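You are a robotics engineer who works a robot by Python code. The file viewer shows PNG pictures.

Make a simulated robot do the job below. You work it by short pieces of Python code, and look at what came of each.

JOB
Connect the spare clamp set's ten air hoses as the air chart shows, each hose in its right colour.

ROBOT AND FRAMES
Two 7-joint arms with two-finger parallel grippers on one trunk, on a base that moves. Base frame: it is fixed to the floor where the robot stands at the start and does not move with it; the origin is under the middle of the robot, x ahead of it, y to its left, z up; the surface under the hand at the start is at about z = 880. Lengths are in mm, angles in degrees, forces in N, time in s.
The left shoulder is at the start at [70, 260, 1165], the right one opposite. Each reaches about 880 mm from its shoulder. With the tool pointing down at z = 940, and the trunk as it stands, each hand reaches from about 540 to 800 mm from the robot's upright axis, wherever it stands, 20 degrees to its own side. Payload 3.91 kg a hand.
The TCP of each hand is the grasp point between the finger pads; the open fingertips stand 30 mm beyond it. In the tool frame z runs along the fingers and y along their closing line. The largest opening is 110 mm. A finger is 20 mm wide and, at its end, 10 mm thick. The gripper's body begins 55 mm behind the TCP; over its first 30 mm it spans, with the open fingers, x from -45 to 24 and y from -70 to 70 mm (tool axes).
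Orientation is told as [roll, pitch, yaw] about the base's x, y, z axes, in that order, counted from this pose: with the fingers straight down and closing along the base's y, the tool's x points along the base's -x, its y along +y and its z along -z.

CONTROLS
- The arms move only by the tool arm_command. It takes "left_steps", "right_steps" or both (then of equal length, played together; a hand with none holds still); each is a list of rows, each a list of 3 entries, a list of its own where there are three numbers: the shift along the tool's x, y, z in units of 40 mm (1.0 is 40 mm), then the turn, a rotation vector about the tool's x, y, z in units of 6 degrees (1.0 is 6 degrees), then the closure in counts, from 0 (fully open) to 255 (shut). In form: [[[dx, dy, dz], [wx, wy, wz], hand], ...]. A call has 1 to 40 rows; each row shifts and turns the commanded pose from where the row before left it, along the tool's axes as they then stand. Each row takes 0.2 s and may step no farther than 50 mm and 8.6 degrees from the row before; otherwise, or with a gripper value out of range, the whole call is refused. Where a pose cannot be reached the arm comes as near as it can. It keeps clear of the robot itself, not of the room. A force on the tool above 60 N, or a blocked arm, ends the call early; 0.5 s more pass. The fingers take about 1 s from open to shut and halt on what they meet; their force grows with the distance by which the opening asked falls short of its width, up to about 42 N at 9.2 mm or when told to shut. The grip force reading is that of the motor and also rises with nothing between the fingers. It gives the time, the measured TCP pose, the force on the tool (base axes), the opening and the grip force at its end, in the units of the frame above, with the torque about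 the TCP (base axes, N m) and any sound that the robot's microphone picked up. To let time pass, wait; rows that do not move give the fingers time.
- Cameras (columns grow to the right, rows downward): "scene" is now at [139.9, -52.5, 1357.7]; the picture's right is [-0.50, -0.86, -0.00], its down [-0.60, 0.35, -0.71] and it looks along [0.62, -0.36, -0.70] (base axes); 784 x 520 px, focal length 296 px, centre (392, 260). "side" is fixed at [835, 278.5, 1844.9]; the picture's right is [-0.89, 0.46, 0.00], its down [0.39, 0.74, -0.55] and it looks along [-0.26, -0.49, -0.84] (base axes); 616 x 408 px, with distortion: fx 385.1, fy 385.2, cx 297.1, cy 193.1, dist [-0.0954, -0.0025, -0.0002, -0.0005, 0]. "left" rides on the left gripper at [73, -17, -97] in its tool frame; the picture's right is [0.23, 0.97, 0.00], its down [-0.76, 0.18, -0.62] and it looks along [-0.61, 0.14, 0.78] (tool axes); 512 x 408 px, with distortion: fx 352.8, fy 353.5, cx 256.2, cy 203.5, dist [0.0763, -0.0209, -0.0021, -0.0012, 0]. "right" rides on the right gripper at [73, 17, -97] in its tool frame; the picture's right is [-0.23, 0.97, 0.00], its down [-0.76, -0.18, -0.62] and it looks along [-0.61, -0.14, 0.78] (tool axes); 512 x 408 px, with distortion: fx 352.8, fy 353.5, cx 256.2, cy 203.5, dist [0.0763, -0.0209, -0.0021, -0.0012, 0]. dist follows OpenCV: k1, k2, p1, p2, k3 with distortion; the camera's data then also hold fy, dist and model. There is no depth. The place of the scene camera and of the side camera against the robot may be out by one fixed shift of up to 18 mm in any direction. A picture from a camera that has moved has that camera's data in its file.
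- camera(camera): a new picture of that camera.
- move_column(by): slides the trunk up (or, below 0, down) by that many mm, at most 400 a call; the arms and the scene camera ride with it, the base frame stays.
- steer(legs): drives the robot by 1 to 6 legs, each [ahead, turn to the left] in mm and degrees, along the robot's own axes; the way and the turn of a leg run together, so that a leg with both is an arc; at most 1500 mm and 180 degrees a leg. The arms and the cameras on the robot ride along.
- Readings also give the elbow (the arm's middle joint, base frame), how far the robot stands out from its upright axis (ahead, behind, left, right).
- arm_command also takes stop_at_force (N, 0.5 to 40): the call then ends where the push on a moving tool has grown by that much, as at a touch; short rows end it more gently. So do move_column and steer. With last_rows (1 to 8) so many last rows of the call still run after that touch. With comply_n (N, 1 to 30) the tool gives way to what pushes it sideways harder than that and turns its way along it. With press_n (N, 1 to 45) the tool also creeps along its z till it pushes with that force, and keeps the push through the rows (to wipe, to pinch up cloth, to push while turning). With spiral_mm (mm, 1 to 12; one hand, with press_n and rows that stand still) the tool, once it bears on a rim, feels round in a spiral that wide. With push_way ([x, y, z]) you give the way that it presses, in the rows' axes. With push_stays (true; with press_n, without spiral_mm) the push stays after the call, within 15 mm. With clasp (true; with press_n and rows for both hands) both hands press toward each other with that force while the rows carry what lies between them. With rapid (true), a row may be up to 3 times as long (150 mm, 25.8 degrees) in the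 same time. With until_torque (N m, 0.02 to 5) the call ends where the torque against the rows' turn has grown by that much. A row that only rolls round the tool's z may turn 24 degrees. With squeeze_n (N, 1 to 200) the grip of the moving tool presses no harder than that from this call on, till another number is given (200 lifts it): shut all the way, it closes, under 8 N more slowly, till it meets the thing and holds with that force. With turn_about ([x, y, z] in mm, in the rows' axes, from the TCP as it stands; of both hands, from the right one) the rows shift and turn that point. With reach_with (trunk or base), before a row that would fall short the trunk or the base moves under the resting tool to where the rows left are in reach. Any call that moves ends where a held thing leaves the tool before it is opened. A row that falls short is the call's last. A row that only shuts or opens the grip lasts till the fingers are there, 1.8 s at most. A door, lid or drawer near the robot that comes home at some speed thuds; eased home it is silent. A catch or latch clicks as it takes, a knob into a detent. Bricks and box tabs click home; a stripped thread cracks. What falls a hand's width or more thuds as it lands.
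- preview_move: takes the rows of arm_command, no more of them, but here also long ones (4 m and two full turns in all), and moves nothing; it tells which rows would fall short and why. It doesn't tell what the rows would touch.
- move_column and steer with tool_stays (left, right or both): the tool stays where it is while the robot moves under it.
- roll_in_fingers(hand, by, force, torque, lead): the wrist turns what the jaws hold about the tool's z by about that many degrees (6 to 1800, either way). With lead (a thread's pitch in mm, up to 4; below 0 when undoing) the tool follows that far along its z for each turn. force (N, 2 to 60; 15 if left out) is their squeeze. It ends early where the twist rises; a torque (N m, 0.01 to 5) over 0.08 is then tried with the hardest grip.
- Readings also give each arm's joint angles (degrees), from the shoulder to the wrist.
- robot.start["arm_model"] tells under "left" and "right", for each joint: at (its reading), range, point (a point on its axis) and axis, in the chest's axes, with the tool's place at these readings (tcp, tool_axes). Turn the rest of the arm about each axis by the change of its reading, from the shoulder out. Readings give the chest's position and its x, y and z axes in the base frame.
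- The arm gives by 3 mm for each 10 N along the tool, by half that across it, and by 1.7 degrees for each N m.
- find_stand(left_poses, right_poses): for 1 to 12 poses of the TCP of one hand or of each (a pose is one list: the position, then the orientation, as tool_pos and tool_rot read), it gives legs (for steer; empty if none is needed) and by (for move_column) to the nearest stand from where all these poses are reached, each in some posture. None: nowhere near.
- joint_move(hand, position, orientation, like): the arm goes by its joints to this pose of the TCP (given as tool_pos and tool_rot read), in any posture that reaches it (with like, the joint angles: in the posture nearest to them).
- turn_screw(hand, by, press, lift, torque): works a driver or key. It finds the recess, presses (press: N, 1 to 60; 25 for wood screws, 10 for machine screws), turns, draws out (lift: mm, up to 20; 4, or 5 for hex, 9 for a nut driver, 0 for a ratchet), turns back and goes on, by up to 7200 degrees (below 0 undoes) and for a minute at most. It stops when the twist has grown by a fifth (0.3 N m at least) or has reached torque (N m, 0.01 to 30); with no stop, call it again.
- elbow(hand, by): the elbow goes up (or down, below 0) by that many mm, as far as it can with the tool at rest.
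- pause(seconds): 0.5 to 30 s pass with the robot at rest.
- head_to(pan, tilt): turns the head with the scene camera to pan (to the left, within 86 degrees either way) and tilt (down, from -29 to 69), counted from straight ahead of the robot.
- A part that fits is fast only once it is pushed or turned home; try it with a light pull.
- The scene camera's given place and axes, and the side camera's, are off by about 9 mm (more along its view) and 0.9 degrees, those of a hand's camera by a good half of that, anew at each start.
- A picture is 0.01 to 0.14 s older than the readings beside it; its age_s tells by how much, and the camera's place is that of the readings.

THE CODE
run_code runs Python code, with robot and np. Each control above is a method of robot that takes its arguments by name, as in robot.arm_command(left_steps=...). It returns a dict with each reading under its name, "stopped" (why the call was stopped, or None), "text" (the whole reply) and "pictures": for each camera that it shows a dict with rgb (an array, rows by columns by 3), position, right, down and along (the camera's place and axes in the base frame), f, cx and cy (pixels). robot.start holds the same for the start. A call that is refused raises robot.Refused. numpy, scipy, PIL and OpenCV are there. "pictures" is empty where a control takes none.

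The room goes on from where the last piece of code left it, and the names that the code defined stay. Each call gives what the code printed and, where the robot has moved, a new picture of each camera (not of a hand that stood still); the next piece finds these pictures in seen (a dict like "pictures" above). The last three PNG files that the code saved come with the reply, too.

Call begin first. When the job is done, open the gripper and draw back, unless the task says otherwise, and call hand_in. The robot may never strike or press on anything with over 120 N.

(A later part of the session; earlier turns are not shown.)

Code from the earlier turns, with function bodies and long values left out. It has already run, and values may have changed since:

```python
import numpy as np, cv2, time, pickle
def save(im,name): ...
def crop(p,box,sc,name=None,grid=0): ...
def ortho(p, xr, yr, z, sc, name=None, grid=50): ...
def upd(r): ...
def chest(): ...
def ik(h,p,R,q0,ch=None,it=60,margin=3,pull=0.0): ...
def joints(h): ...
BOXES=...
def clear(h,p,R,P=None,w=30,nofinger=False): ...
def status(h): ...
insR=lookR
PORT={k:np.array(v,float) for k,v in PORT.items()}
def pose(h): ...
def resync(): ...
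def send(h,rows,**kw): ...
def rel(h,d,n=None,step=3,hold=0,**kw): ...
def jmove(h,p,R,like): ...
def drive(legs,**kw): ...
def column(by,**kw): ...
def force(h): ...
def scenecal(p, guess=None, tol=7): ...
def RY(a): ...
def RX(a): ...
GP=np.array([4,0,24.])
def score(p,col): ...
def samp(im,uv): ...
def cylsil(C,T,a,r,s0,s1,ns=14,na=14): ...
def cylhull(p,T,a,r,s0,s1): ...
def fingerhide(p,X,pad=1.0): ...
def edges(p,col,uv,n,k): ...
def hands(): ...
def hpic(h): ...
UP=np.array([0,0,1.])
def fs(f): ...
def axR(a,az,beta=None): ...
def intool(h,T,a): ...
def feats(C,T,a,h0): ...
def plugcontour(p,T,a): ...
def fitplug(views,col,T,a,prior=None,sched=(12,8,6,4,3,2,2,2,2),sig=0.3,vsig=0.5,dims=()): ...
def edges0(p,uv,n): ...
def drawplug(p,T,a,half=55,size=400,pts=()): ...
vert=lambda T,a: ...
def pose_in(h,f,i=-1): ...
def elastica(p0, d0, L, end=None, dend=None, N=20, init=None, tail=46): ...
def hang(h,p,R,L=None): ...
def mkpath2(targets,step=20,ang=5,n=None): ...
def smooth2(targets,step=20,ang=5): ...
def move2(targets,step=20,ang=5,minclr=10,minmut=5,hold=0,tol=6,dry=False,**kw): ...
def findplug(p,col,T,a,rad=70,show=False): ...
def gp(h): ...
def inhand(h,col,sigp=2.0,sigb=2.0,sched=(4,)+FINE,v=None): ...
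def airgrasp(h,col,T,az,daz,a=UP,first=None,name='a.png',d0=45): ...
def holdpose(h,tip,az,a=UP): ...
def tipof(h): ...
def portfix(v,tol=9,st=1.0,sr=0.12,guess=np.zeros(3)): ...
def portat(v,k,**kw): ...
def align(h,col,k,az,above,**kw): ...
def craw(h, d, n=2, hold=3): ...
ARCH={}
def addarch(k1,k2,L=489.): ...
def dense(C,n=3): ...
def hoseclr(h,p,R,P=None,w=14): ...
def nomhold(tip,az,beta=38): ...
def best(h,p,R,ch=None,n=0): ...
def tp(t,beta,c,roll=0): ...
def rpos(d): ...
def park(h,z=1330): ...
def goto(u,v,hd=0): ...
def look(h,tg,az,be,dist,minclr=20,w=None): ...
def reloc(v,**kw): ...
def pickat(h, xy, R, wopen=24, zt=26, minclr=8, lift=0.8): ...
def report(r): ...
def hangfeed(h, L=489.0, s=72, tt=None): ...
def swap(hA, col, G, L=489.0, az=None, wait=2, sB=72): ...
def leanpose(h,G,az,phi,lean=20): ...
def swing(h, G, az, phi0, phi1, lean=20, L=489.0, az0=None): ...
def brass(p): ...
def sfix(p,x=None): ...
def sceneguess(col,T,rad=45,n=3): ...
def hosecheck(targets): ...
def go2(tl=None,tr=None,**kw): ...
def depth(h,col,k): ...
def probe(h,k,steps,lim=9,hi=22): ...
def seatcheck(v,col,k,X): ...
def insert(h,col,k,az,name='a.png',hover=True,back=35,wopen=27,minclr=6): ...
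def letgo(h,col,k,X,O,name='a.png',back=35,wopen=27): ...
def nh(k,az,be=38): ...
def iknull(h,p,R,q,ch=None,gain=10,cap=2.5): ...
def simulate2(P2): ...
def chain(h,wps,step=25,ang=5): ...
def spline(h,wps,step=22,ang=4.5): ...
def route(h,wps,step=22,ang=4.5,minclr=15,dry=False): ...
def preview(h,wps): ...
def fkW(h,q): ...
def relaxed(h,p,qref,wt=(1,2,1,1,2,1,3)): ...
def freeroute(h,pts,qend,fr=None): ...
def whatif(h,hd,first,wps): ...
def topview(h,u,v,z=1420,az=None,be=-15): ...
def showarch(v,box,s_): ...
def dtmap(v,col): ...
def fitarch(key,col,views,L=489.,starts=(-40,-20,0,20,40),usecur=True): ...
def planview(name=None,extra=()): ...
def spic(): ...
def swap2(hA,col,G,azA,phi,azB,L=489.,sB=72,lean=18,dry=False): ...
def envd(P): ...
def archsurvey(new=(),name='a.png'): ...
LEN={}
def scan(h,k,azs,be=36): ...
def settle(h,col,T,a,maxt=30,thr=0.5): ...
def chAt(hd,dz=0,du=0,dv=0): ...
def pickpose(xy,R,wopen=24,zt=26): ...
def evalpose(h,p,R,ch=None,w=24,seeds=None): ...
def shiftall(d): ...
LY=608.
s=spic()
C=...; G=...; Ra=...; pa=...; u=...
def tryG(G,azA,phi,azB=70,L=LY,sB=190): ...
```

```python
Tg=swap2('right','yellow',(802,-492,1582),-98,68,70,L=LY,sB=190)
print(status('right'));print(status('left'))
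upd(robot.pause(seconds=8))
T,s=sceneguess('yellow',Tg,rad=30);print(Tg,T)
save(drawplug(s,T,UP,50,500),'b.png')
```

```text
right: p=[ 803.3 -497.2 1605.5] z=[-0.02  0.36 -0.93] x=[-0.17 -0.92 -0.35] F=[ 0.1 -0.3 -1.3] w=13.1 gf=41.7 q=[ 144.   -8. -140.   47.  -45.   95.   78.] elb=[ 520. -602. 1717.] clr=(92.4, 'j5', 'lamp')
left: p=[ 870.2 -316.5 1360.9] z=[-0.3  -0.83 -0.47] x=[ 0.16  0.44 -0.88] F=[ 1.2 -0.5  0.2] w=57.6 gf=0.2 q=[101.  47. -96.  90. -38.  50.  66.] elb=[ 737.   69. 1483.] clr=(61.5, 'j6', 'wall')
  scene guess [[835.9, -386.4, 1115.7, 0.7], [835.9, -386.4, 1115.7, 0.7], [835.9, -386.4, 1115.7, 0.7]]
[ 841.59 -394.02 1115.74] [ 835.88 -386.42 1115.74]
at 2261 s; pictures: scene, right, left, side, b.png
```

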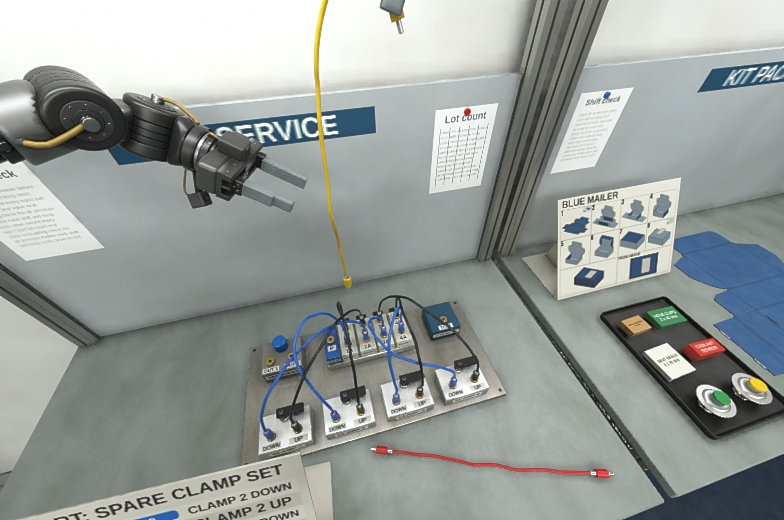

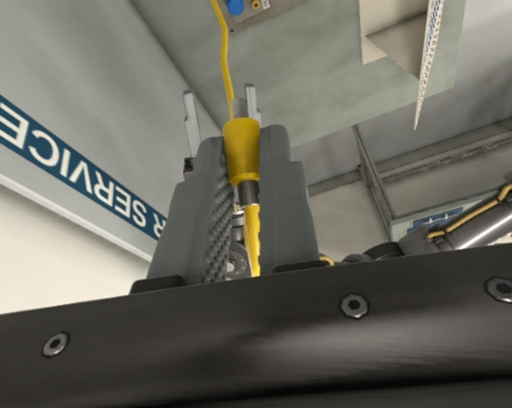

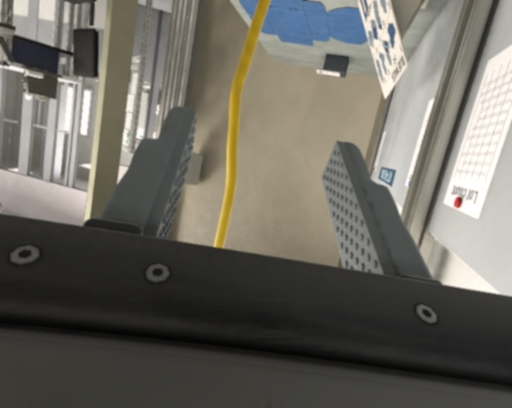

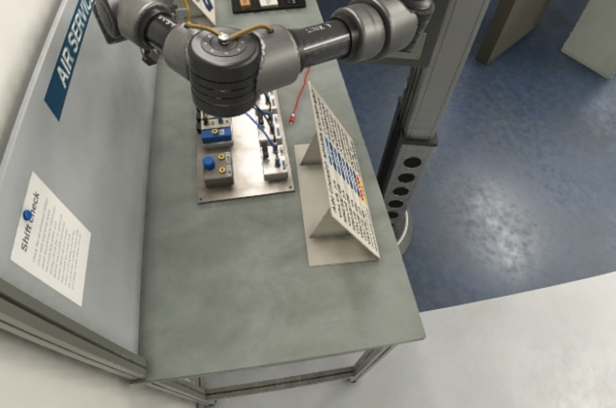

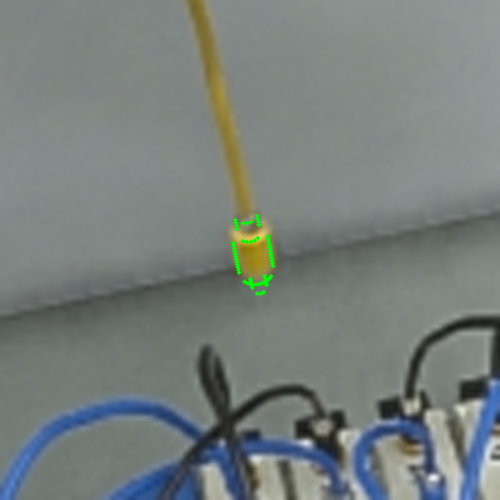

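```python
airgrasp('left','yellow',(T+Tg)/2,75,30,d0=70)
```

```text
settled 11s spread 0.03 score 1.17 T=[ 838.5 -394.6 1116.2] a=[0.01 0.01 1.  ] n=[60] med=0.13 inl=0.95
  settled 11s spread 0.02 score 1.15 T=[ 837.  -393.3 1116.8] a=[0.   0.01 1.  ] n=[60] med=0.13 inl=0.88
  2 views T=[ 837.4 -391.7 1118. ] a=[0.   0.02 1.  ] n=[61, 59] med=0.14 inl=0.97 0.1
  3 views T=[ 837.4 -391.5 1118.1] a=[0.   0.03 1.  ] n=[61, 59, 64] med=0.15 inl=0.96 0.1
  in tool: centre [ 4.44  0.5  23.6 ] beta 37.9 ay -0.002
  inhand left: centre [ 3.81  0.87 23.69] beta 38.2 ay -0.003 tip [18.65  0.94 42.55] n=[39] med=0.15 inl=0.92
left: p=[ 840.  -379.  1163.3] z=[-0.16 -0.61 -0.77] x=[ 0.2   0.75 -0.63] F=[ 0.  -0.1  0.9] w=13.3 gf=41.9 q=[  91.   34. -105.   95.  -40.   18.   66.] elb=[ 768.  -12. 1432.] clr=(117.2, 'body', 'wall')
at 2295 s; pictures: scene, left, side, a.png
```

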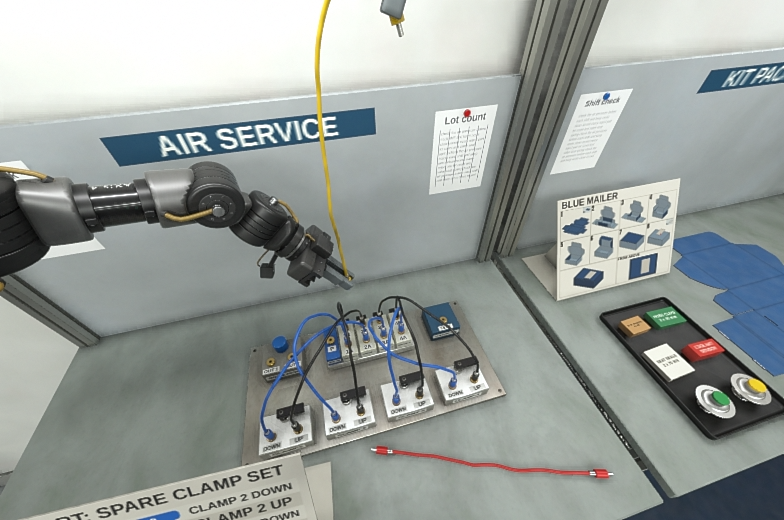

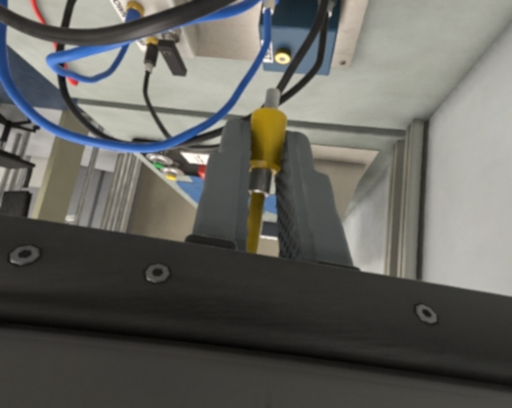

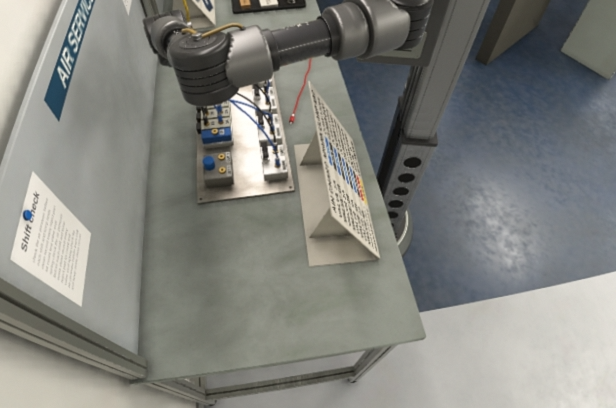

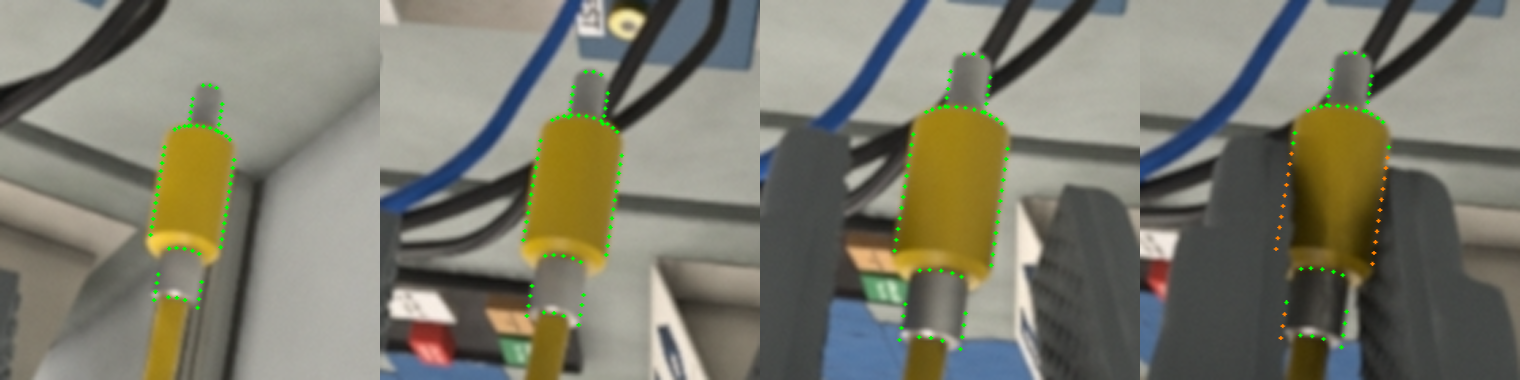

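```python
go2(holdpose('left',[828,-310,1170],85),holdpose('right',[812,-570,1400],-94))
go2(holdpose('left',[814,-232,1150],100),holdpose('right',[814,-616,1170],-86))
column(-45)
print(status('left'));print(status('right'))
s=spic();crop(s,(180,100,600,460),2.6,'a.png');
```

```text
hose clr left ((41, 'finger', '1B-C2U'), 0) / 32
  hose clr right ((313, 'finger', '4A-C3D'), 31) / 32
  hose clr left ((67, 'finger', '1A-C2D'), 18) / 40
  hose clr right ((130, 'finger', '3B-C4U'), 38) / 40
left: p=[ 809.6 -220.3 1151.5] z=[ 0.11 -0.61 -0.78] x=[-0.14  0.77 -0.62] F=[ 0.3 -0.7  0.5] w=13.3 gf=41.6 q=[  97.   62. -105.  121.  -42.    3.   83.] elb=[ 678.  150. 1400.] clr=(166.1, 'body', 'wall')
right: p=[ 813.9 -626.8 1170.9] z=[-0.04  0.61 -0.79] x=[ 0.04 -0.79 -0.61] F=[ 0.1 -0.1 -0.8] w=13.1 gf=42.1 q=[ 106.   25. -126.   79.  -33.   47.   55.] elb=[ 574. -835. 1469.] clr=(154.4, 'body', 'wall')
at 2305 s; pictures: scene, right, left, side, a.png
```

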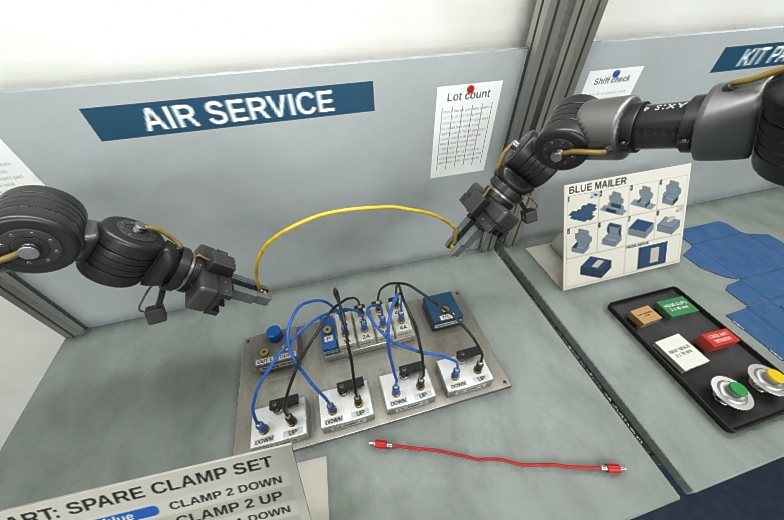

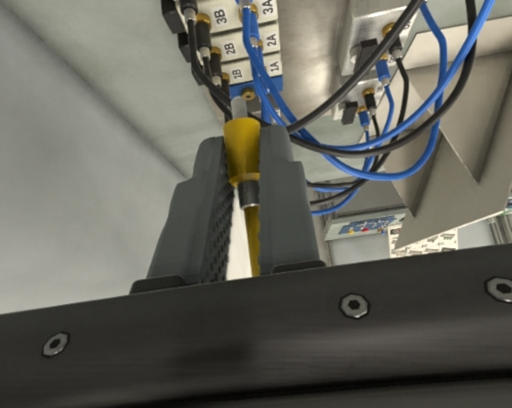

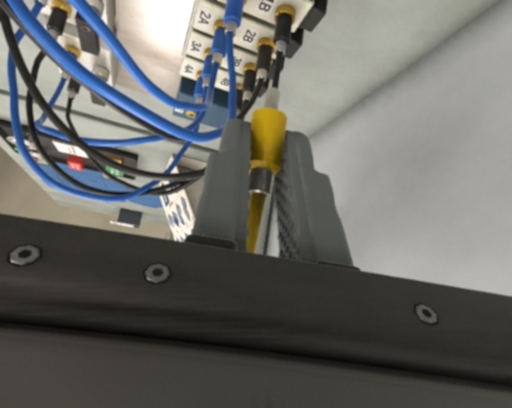

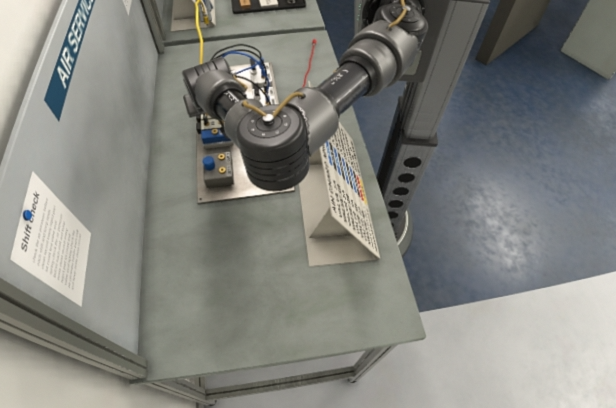

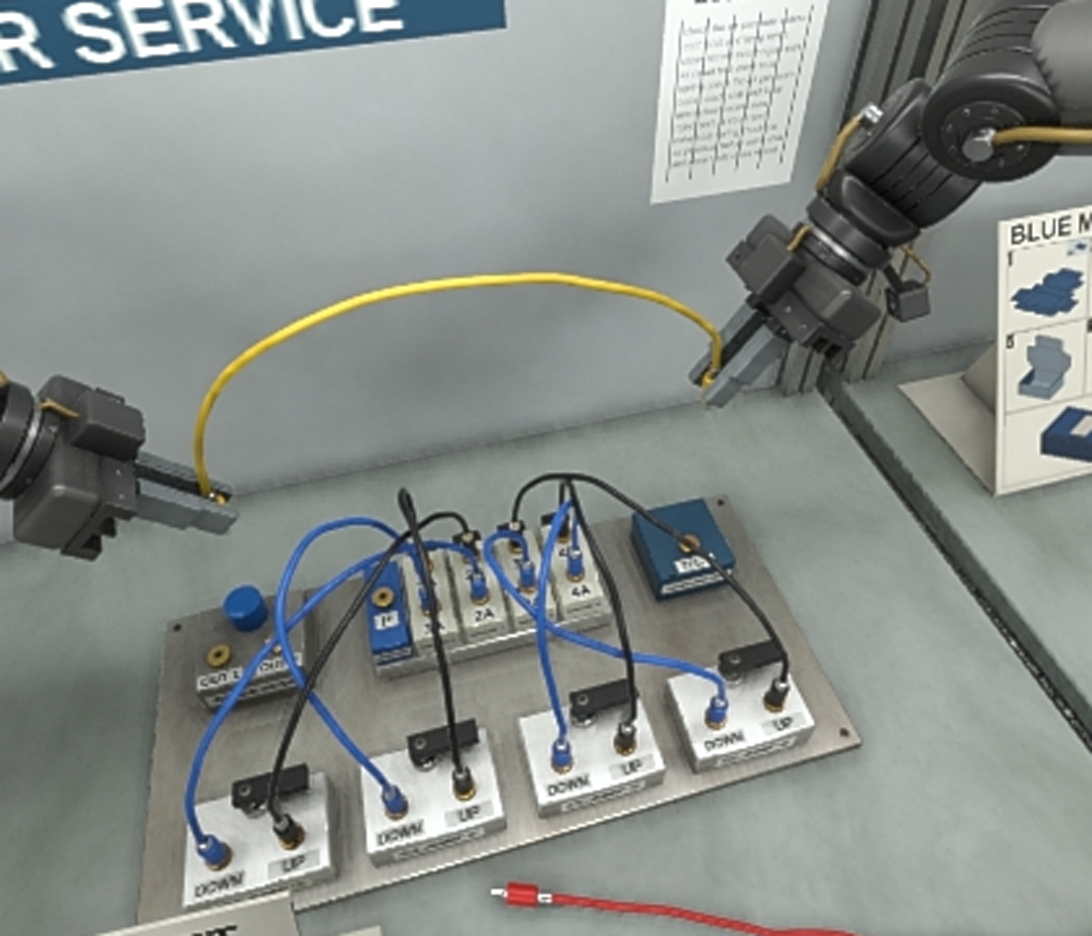

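```python
go2(holdpose('left',PORT['O2']+[0,0,70],103),holdpose('right',PORT['L']+[0,0,70],-85))
go2(holdpose('left',PORT['O2']+[0,0,22],103),holdpose('right',PORT['L']+[0,0,22],-85),step=8,hold=2)
v,f,X=align('left','yellow','O2',103,22,tol=14,st=3);o1=drawplug(v,f['T'],f['a'],110,550,[X])
v,f,X=align('right','yellow','L',-85,22,tol=14,st=3);o2=drawplug(v,f['T'],f['a'],110,550,[X])
save(np.hstack([o1,o2]),'a.png')
s=spic();crop(s,(200,220,520,440),3.4,'b.png');print(status('left'));print(status('right'))
```

```text
hose clr left ((44, 'body', '1A-C2D'), 20) / 21
  hose clr right ((79, 'finger', '3B-C4U'), 10) / 21
  hose clr left ((30, 'body', '2A-C1D'), 8) / 10
  hose clr right ((71, 'body', '3B-C4U'), 9) / 10
  inhand left: centre [ 3.99  0.78 23.58] beta 38.4 ay -0.001 tip [18.9   0.8  42.39] n=[36] med=0.14 inl=0.97
  port O2: shift [ 1.02  1.15 -0.87] from ['O2'] err [0.]
  tip-port [-1.57 -1.   23.04] tilt [ 0.1 -0.2]
  inhand right: centre [ 3.18  0.65 23.9 ] beta 37.6 ay 0.002 tip [17.82  0.6  42.92] n=[39] med=0.16 inl=0.97
  port L: shift [-0.13  0.52  0.68] from ['L'] err [0.]
  tip-port [ 0.03 -0.42 21.18] tilt [ 0.4 -0.2]
left: p=[ 809.9 -214.6 1010.8] z=[ 0.14 -0.6  -0.79] x=[-0.18  0.77 -0.62] F=[-0.6  0.1 -0.2] w=13.3 gf=42.1 q=[  77.   59. -110.  111.  -26.   -6.   70.] elb=[ 686.  138. 1326.] clr=(73.7, 'body', 'knob')
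right: p=[ 815.2 -634.3 1009. ] z=[-0.06  0.61 -0.79] x=[ 0.06 -0.79 -0.61] F=[-0.3  0.7 -0.8] w=13.1 gf=42.1 q=[  88.   20. -128.   64.  -28.   45.   43.] elb=[ 602. -808. 1354.] clr=(95.9, 'body', 'levers')
at 2311 s; pictures: scene, right, left, side, a.png, b.png
```

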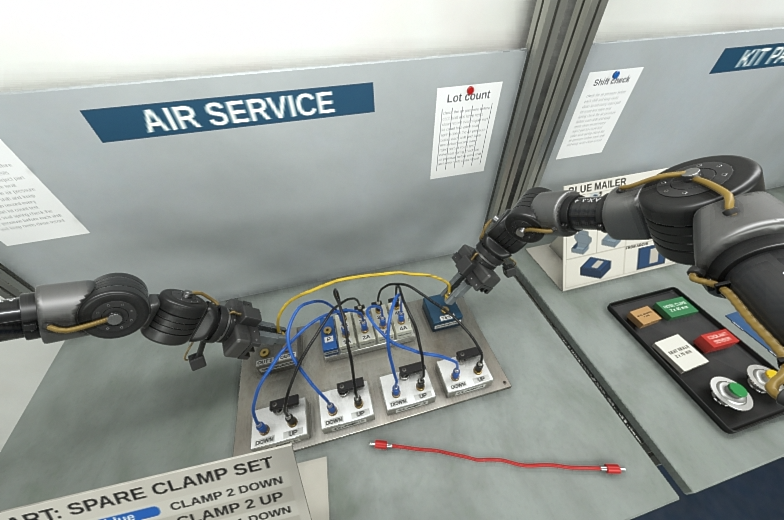

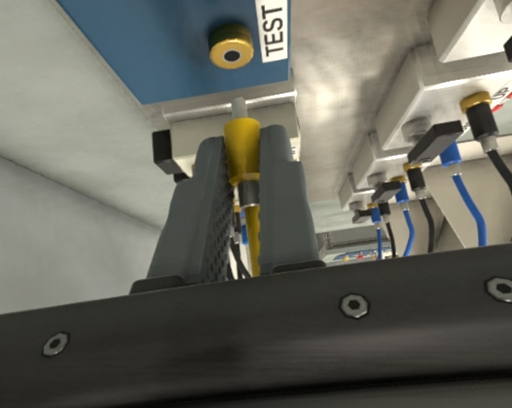

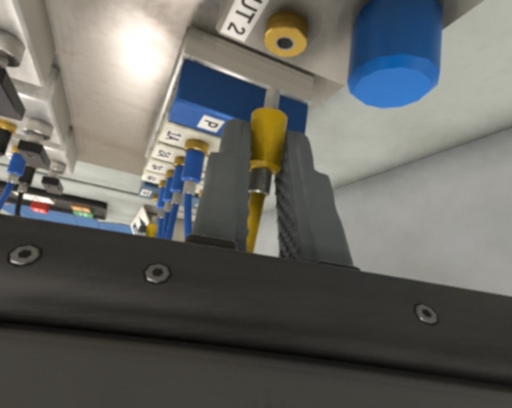

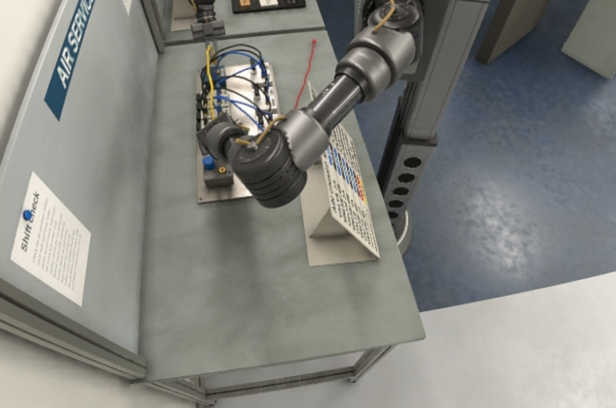

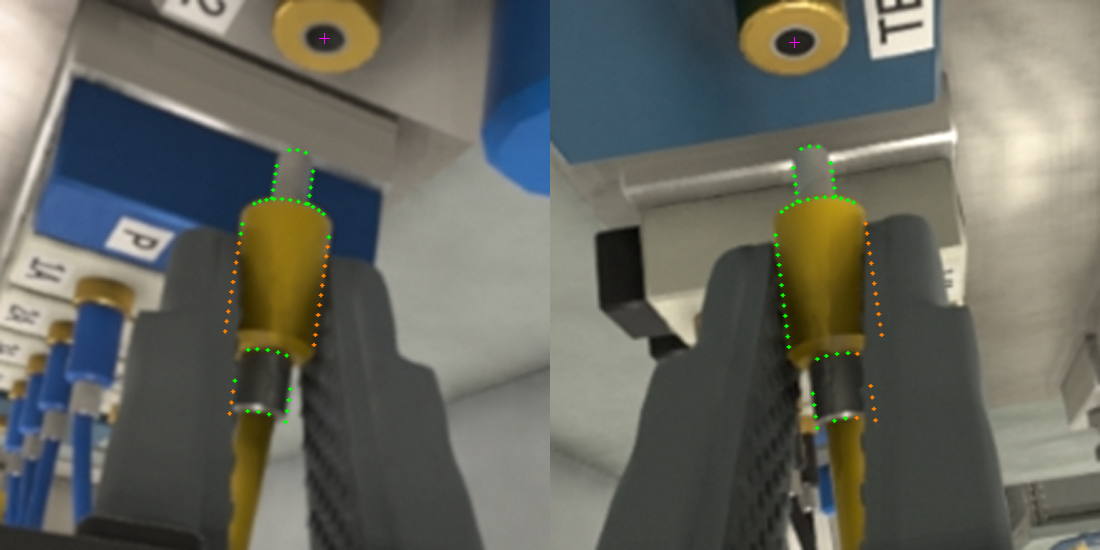

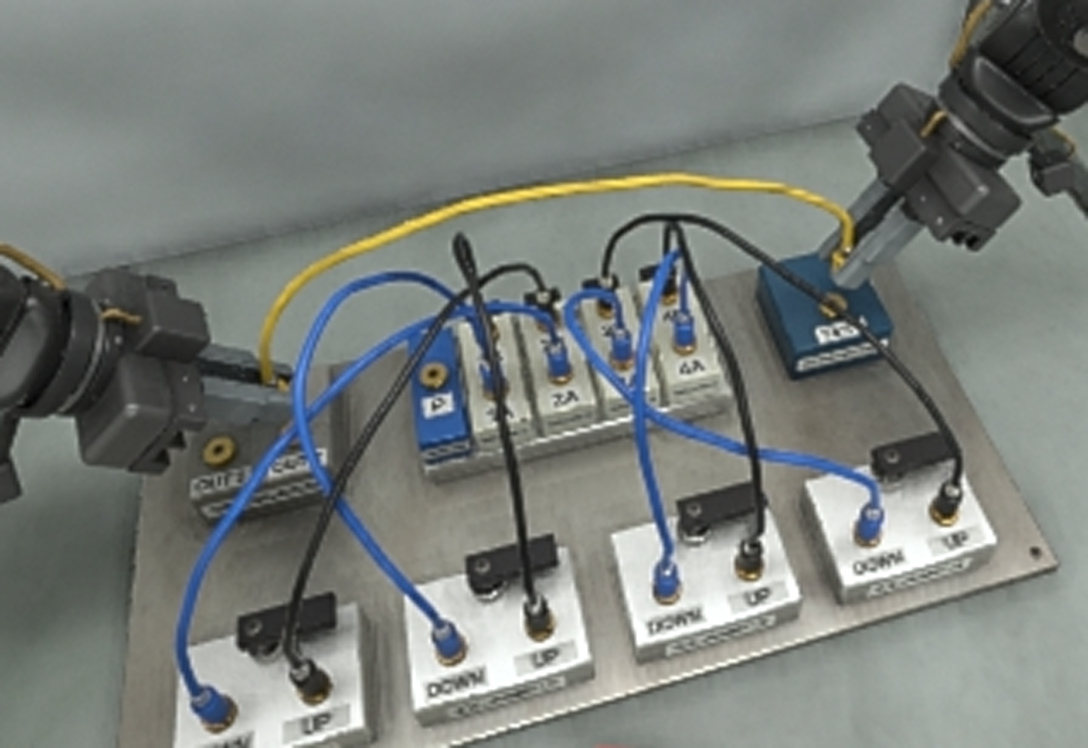

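```python
insert('right','yellow','L',-85,hover=False,name='a.png')
insert('left','yellow','O2',103,hover=False,name='b.png',wopen=23)
s=spic();crop(s,(200,220,520,440),3.4,'c.png');print(status('left'));print(status('right'))
```

```text
inhand right: centre [ 3.21  0.66 23.85] beta 37.5 ay 0.001 tip [17.81  0.64 42.9 ] n=[39] med=0.12 inl=0.97
  port L: shift [-0.13  0.52  0.67] from ['L'] err [0.]
  tip-port [-0.01 -0.43 21.21] tilt [ 0.5 -0.3]
  inhand right: centre [ 3.23  0.61 23.79] beta 37.5 ay 0.001 tip [17.83  0.58 42.84] n=[32] med=0.12 inl=0.97
  port L: shift [-1.18  0.15 -0.  ] from ['L'] err [0.]
  tip-port [1.12 0.33 7.71] tilt [-0. -0.]
   >> ['heard: snap']
   in:1.3/4N push:1.6/15N push:7.5/14N push:9.2/11N push:11.3/9N push:12.0/10N push:12.0/16N push:12.1/19N ease:12.0/4N ease:12.0/4N ease:12.0/0N [0.8 3.9 0.1]
  seated L yellow
  inhand left: centre [ 4.03  0.79 23.55] beta 38.4 ay 0.000 tip [18.95  0.78 42.34] n=[36] med=0.16 inl=0.97
  port O2: shift [ 0.95  1.11 -0.85] from ['O2'] err [0.]
  tip-port [-1.53 -0.89 23.03] tilt [ 0.2 -0.2]
  inhand left: centre [ 3.75  0.82 23.7 ] beta 38.0 ay 0.000 tip [18.51  0.82 42.62] n=[28] med=0.13 inl=1.0
  port O2: shift [0.41 0.09 0.36] from ['O2'] err [0.1]
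  tip-port [0.69 0.52 5.85] tilt [-0.1  0.5]
   >> ['heard: snap']
   in:5.0/3N push:7.4/6N push:10.2/10N push:11.5/8N push:13.0/11N push:13.0/16N push:13.1/20N ease:13.0/2N [-1.5  0.5  2.5]
  seated O2 yellow
left: p=[ 806.2 -192.6 1002.9] z=[ 0.14 -0.61 -0.78] x=[-0.17  0.76 -0.62] F=[-0.9  0.2  0.1] w=23.3 gf=0.0 q=[  75.   62. -109.  110.  -26.   -3.   66.] elb=[ 671.  149. 1325.] clr=(80.1, 'body', 'knob')
right: p=[ 816.2 -654.4 1001.7] z=[-0.05  0.61 -0.79] x=[ 0.07 -0.79 -0.61] F=[-0.1 -0.8  0.5] w=27.4 gf=0.1 q=[  87.   21. -129.   61.  -29.   47.   40.] elb=[ 600. -810. 1347.] clr=(92.3, 'body', 'levers')
at 2350 s; pictures: scene, right, left, side, a.png, b.png, c.png
```

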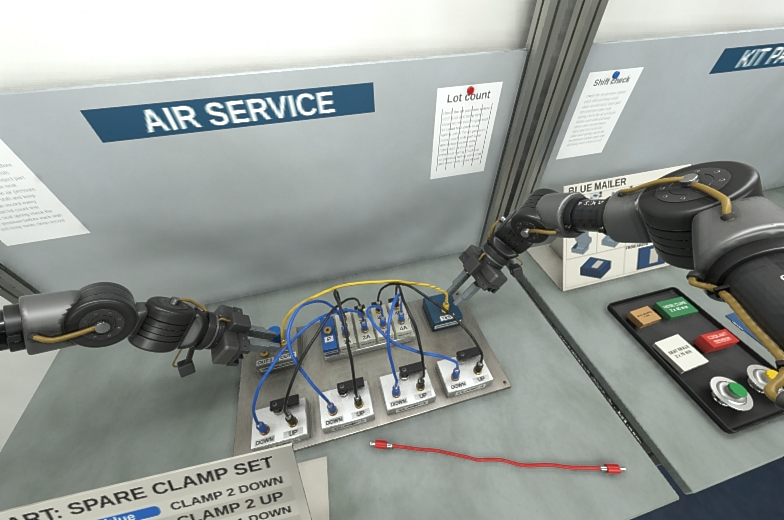

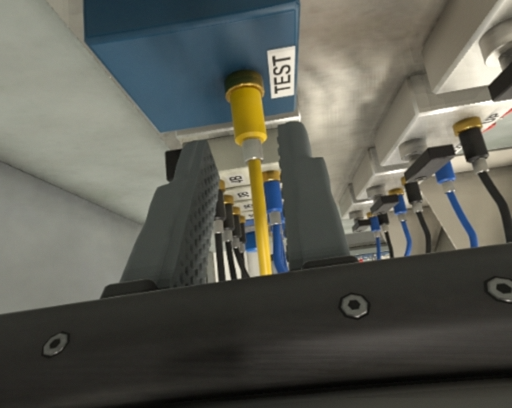

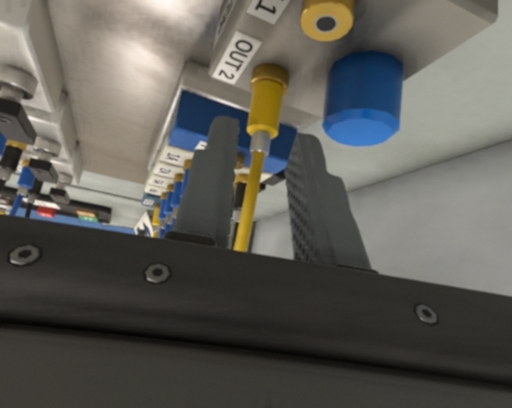

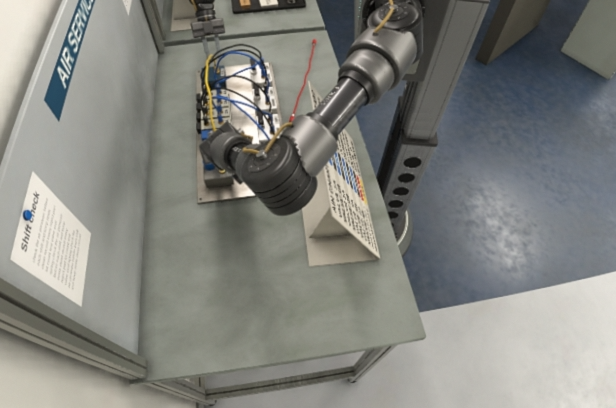

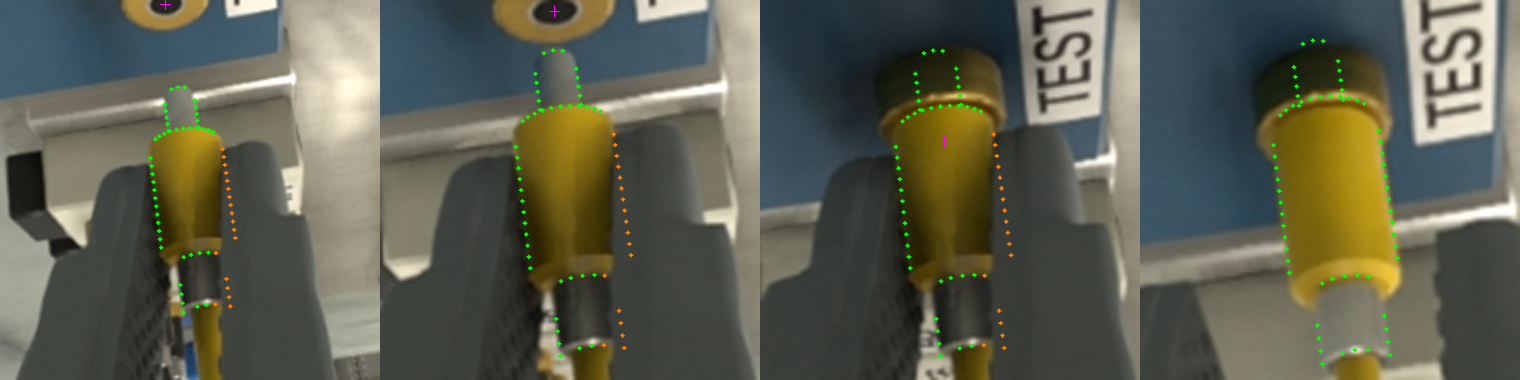

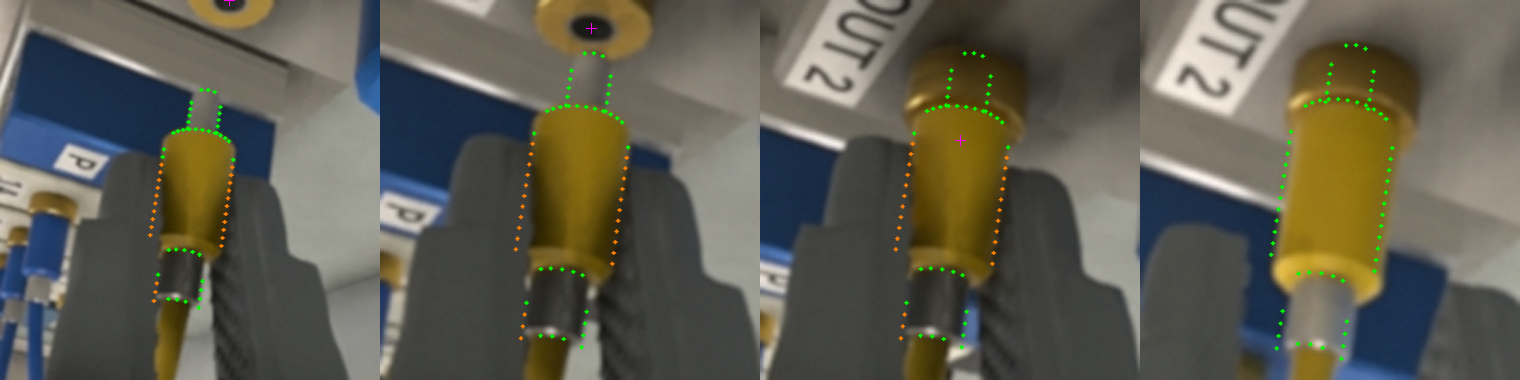

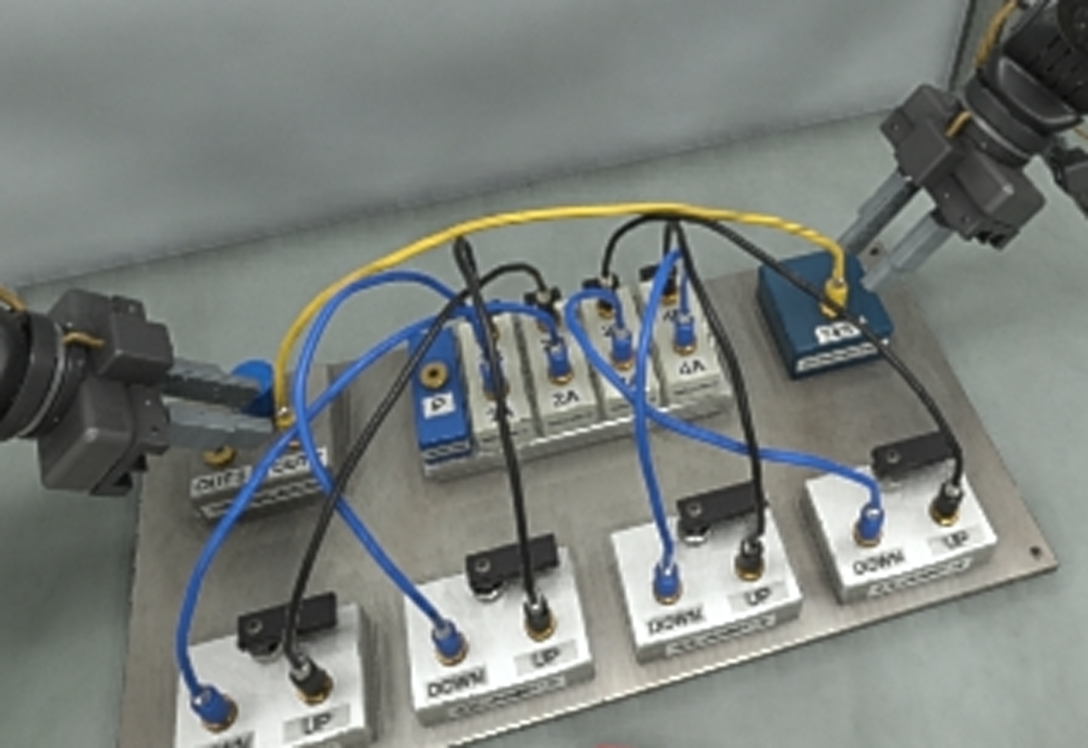

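```python
pl,Rl=pose('left');pr,Rr=pose('right')
go2((pl-Rl[:,2]*70,Rl),(pr-Rr[:,2]*70,Rr),step=12)
go2(((800,-110,1220),insR(90,34)),((760,-700,1240),insR(-95,34)))
LEN['O2-L']=LY;addarch('O2','L',LY)
archsurvey(new=('O2-L',))
print(ARCH['O2-L'].round().tolist())
planview('b.png');
```

```text
hose clr left ((15, 'finger', 'plugO2'), 0) / 13
  hose clr right ((15, 'finger', 'plugL'), 0) / 13
  hose clr left ((80, 'finger', 'plugO2'), 0) / 33
  hose clr right ((79, 'finger', 'plugL'), 0) / 33
2A-C1D 29.4 [[806.0, -398.0, 1021.0], [793.0, -356.0, 1062.0], [765.0, -309.0, 1083.0], [729.0, -261.0, 1083.0], [694.0, -217.0, 1065.0], [665.0, -184.0, 1024.0]]
1A-C2D 40.4 [[815.0, -358.0, 1023.0], [814.0, -332.0, 1076.0], [787.0, -293.0, 1111.0], [735.0, -268.0, 1109.0], [691.0, -275.0, 1070.0], [662.0, -294.0, 1022.0]]
3A-C4D 42.8 [[806.0, -446.0, 1022.0], [778.0, -420.0, 1066.0], [724.0, -424.0, 1086.0], [678.0, -457.0, 1075.0], [656.0, -508.0, 1052.0], [648.0, -555.0, 1019.0]]
4A-C3D 55.0 [[805.0, -497.0, 1023.0], [784.0, -488.0, 1078.0], [748.0, -471.0, 1121.0], [697.0, -444.0, 1124.0], [661.0, -431.0, 1081.0], [644.0, -438.0, 1025.0]]
4B-C3U 39.9 [[853.0, -504.0, 1023.0], [822.0, -498.0, 1072.0], [772.0, -487.0, 1101.0], [715.0, -487.0, 1110.0], [667.0, -492.0, 1078.0], [646.0, -491.0, 1024.0]]
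3B-C4U 40.1 [[851.0, -461.0, 1023.0], [829.0, -479.0, 1073.0], [787.0, -514.0, 1093.0], [743.0, -552.0, 1081.0], [707.0, -589.0, 1054.0], [671.0, -617.0, 1017.0]]
2B-C1U 43.3 [[846.0, -403.0, 1022.0], [814.0, -381.0, 1067.0], [772.0, -347.0, 1092.0], [725.0, -310.0, 1090.0], [685.0, -272.0, 1068.0], [658.0, -242.0, 1025.0]]
1B-C2U 35.7 [[855.0, -362.0, 1024.0], [834.0, -359.0, 1079.0], [787.0, -364.0, 1115.0], [729.0, -370.0, 1113.0], [681.0, -365.0, 1078.0], [654.0, -362.0, 1026.0]]
O2-L 29.8 [[817.0, -237.0, 1027.0], [817.0, -288.0, 1083.0], [820.0, -362.0, 1105.0], [824.0, -438.0, 1095.0], [822.0, -511.0, 1072.0], [817.0, -580.0, 1039.0]]
[[814.0, -226.0, 978.0], [815.0, -229.0, 1003.0], [817.0, -237.0, 1027.0], [818.0, -250.0, 1049.0], [818.0, -268.0, 1068.0], [817.0, -288.0, 1083.0], [817.0, -312.0, 1095.0], [818.0, -336.0, 1102.0], [820.0, -362.0, 1105.0], [822.0, -387.0, 1105.0], [823.0, -413.0, 1101.0], [824.0, -438.0, 1095.0], [824.0, -462.0, 1088.0], [823.0, -487.0, 1080.0], [822.0, -511.0, 1072.0], [820.0, -535.0, 1063.0], [818.0, -558.0, 1052.0], [817.0, -580.0, 1039.0], [815.0, -599.0, 1022.0], [814.0, -614.0, 1001.0], [813.0, -622.0, 976.0]]
at 2376 s; pictures: scene, right, left, side, a.png, b.png
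```

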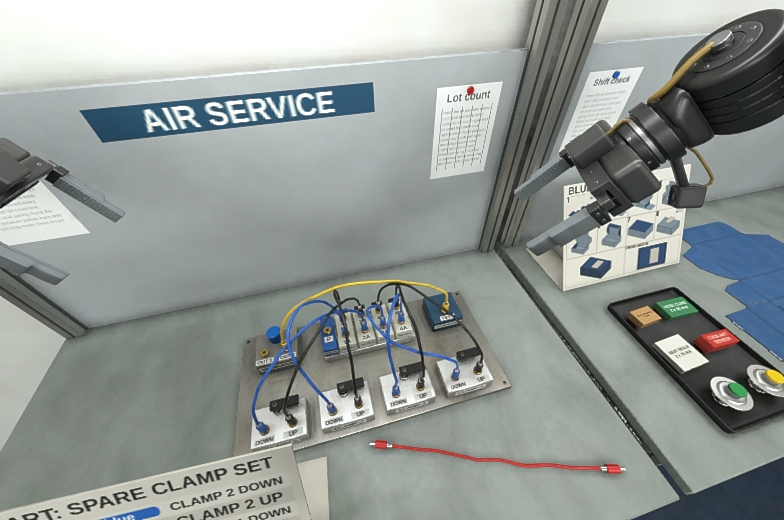

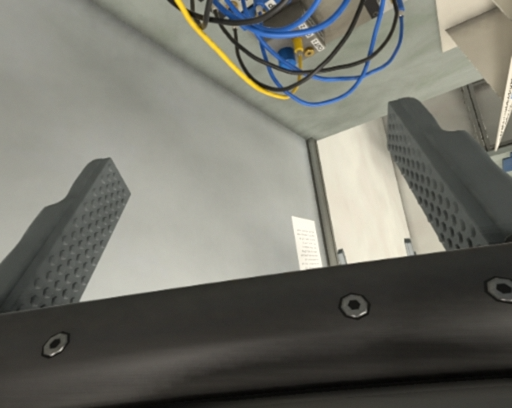

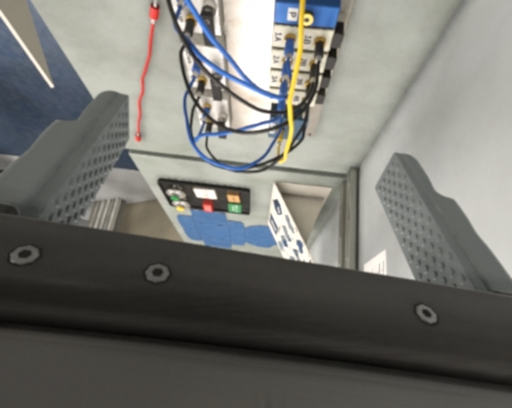

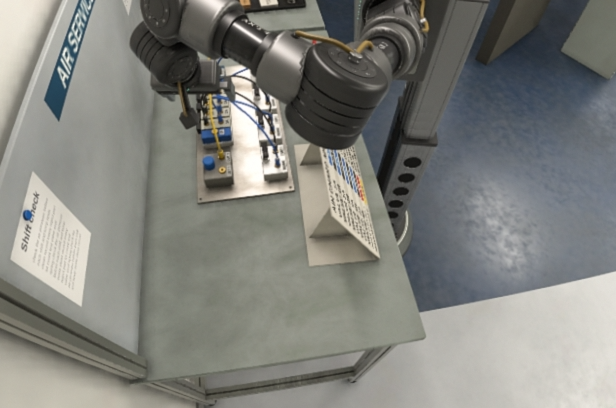

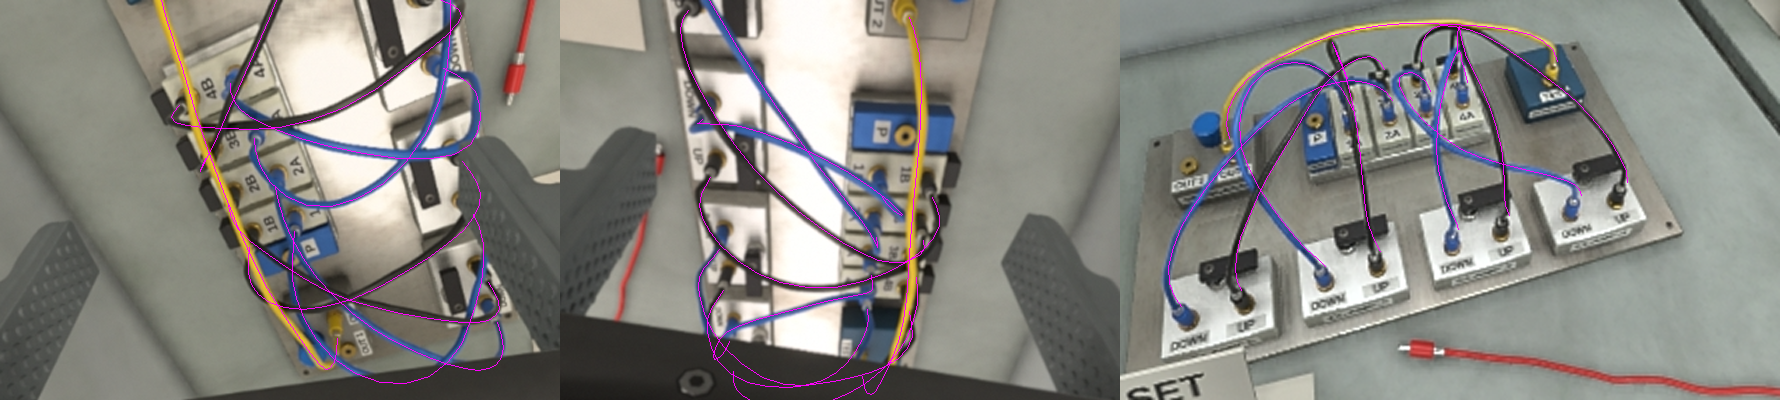

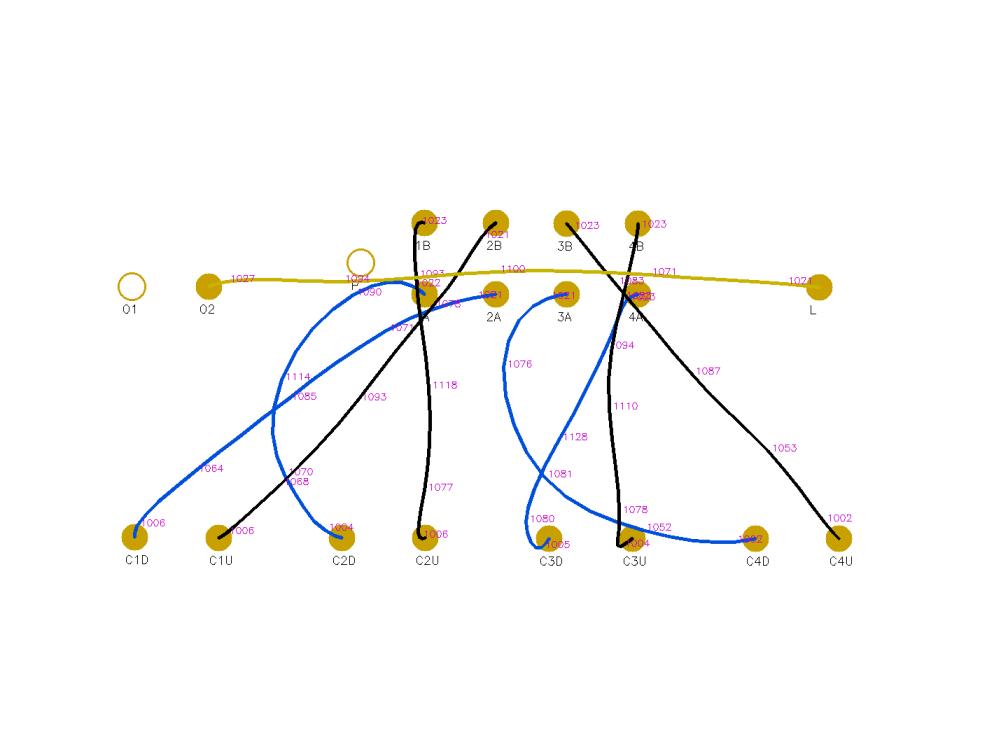

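```python
s=spic();ortho(s,(370,620),(-870,-340),884,2.6,'a.png',grid=50)
for az in (25,32,40,48):
    for dz in (22,-12):
        p,R=nomhold(PORT['P']+[0,0,dz],az,40);q,e,P=ik('left',p,R,[87,17,-136,65,-31,52,23.]);print('P',az,dz,hoseclr('left',p,R,P),clear('left',p,R,P,14,True),q.round(),round(e,1))
Rp=insR(-110,0);pp=pickpose((435,-755),Rp)
print(evalpose('right',pp,Rp,seeds=[joints('right')]))
wps=[((560,-780,1150),insR(-108,15)),(pp+[0,0,90],Rp),(pp,Rp)]
route('right',wps,dry=True)
```

```text
P 25 22 [(9, 'body', 'O2-L'), (20, 'finger', '1B-C2U'), (23, 'finger', '1A-C2D')] (38.0, 'j6', 'wall') [  92.   13. -141.   64.  -32.   62.   16.] 0.0
P 25 -12 [(-2, 'body', 'O2-L'), (13, 'body', '1B-C2U'), (18, 'finger', 'plug1B')] (33.6, 'body', 'knob') [  88.   12. -143.   59.  -30.   62.   15.] 0.0
P 32 22 [(6, 'body', 'O2-L'), (21, 'finger', '1B-C2U'), (24, 'finger', '1A-C2D')] (45.9, 'j6', 'wall') [  92.   18. -137.   67.  -32.   56.   21.] 0.0
P 32 -12 [(-10, 'body', 'O2-L'), (18, 'body', '1B-C2U'), (19, 'finger', 'plug1B')] (33.2, 'body', 'knob') [  88.   16. -138.   63.  -31.   57.   20.] 0.0
P 40 22 [(1, 'body', 'O2-L'), (23, 'finger', '1B-C2U'), (25, 'finger', '1A-C2D')] (56.2, 'cam', 'knob') [  91.   23. -132.   72.  -33.   50.   28.] 0.0
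P 40 -12 [(-14, 'body', 'O2-L'), (21, 'finger', 'plug1B'), (23, 'body', '1B-C2U')] (29.9, 'cam', 'knob') [  87.   21. -133.   67.  -31.   50.   26.] 0.0
P 48 22 [(-4, 'body', 'O2-L'), (22, 'body', '1A-C2D'), (24, 'finger', '1B-C2U')] (49.7, 'cam', 'knob') [  90.   27. -127.   77.  -33.   43.   34.] 0.1
P 48 -12 [(-6, 'body', 'O2-L'), (21, 'finger', 'plug1B'), (27, 'finger', 'plug1A')] (19.4, 'cam', 'knob') [  86.   26. -128.   72.  -31.   43.   32.] 0.0
jm=15 clr=164 q=[ 45.  63. -90. 129. -69. -40.  64.] elb=[ 337. -964. 1244.] (83.0, 'body', 'table') (164, 'body', 'plugC4U')
{'right': {'err': 11.5, 'clr': (83.0, 'body', 'table', 38), 'jm': 1, 'q': array([  69.,   59., -125.,  129.,  -51.,  -40.,   65.]), 'elb': array([ 393., -967., 1293.])}, 'mut': (548.4, 'upper', 'finger', 0)}
at 2376 s; pictures: a.png
```

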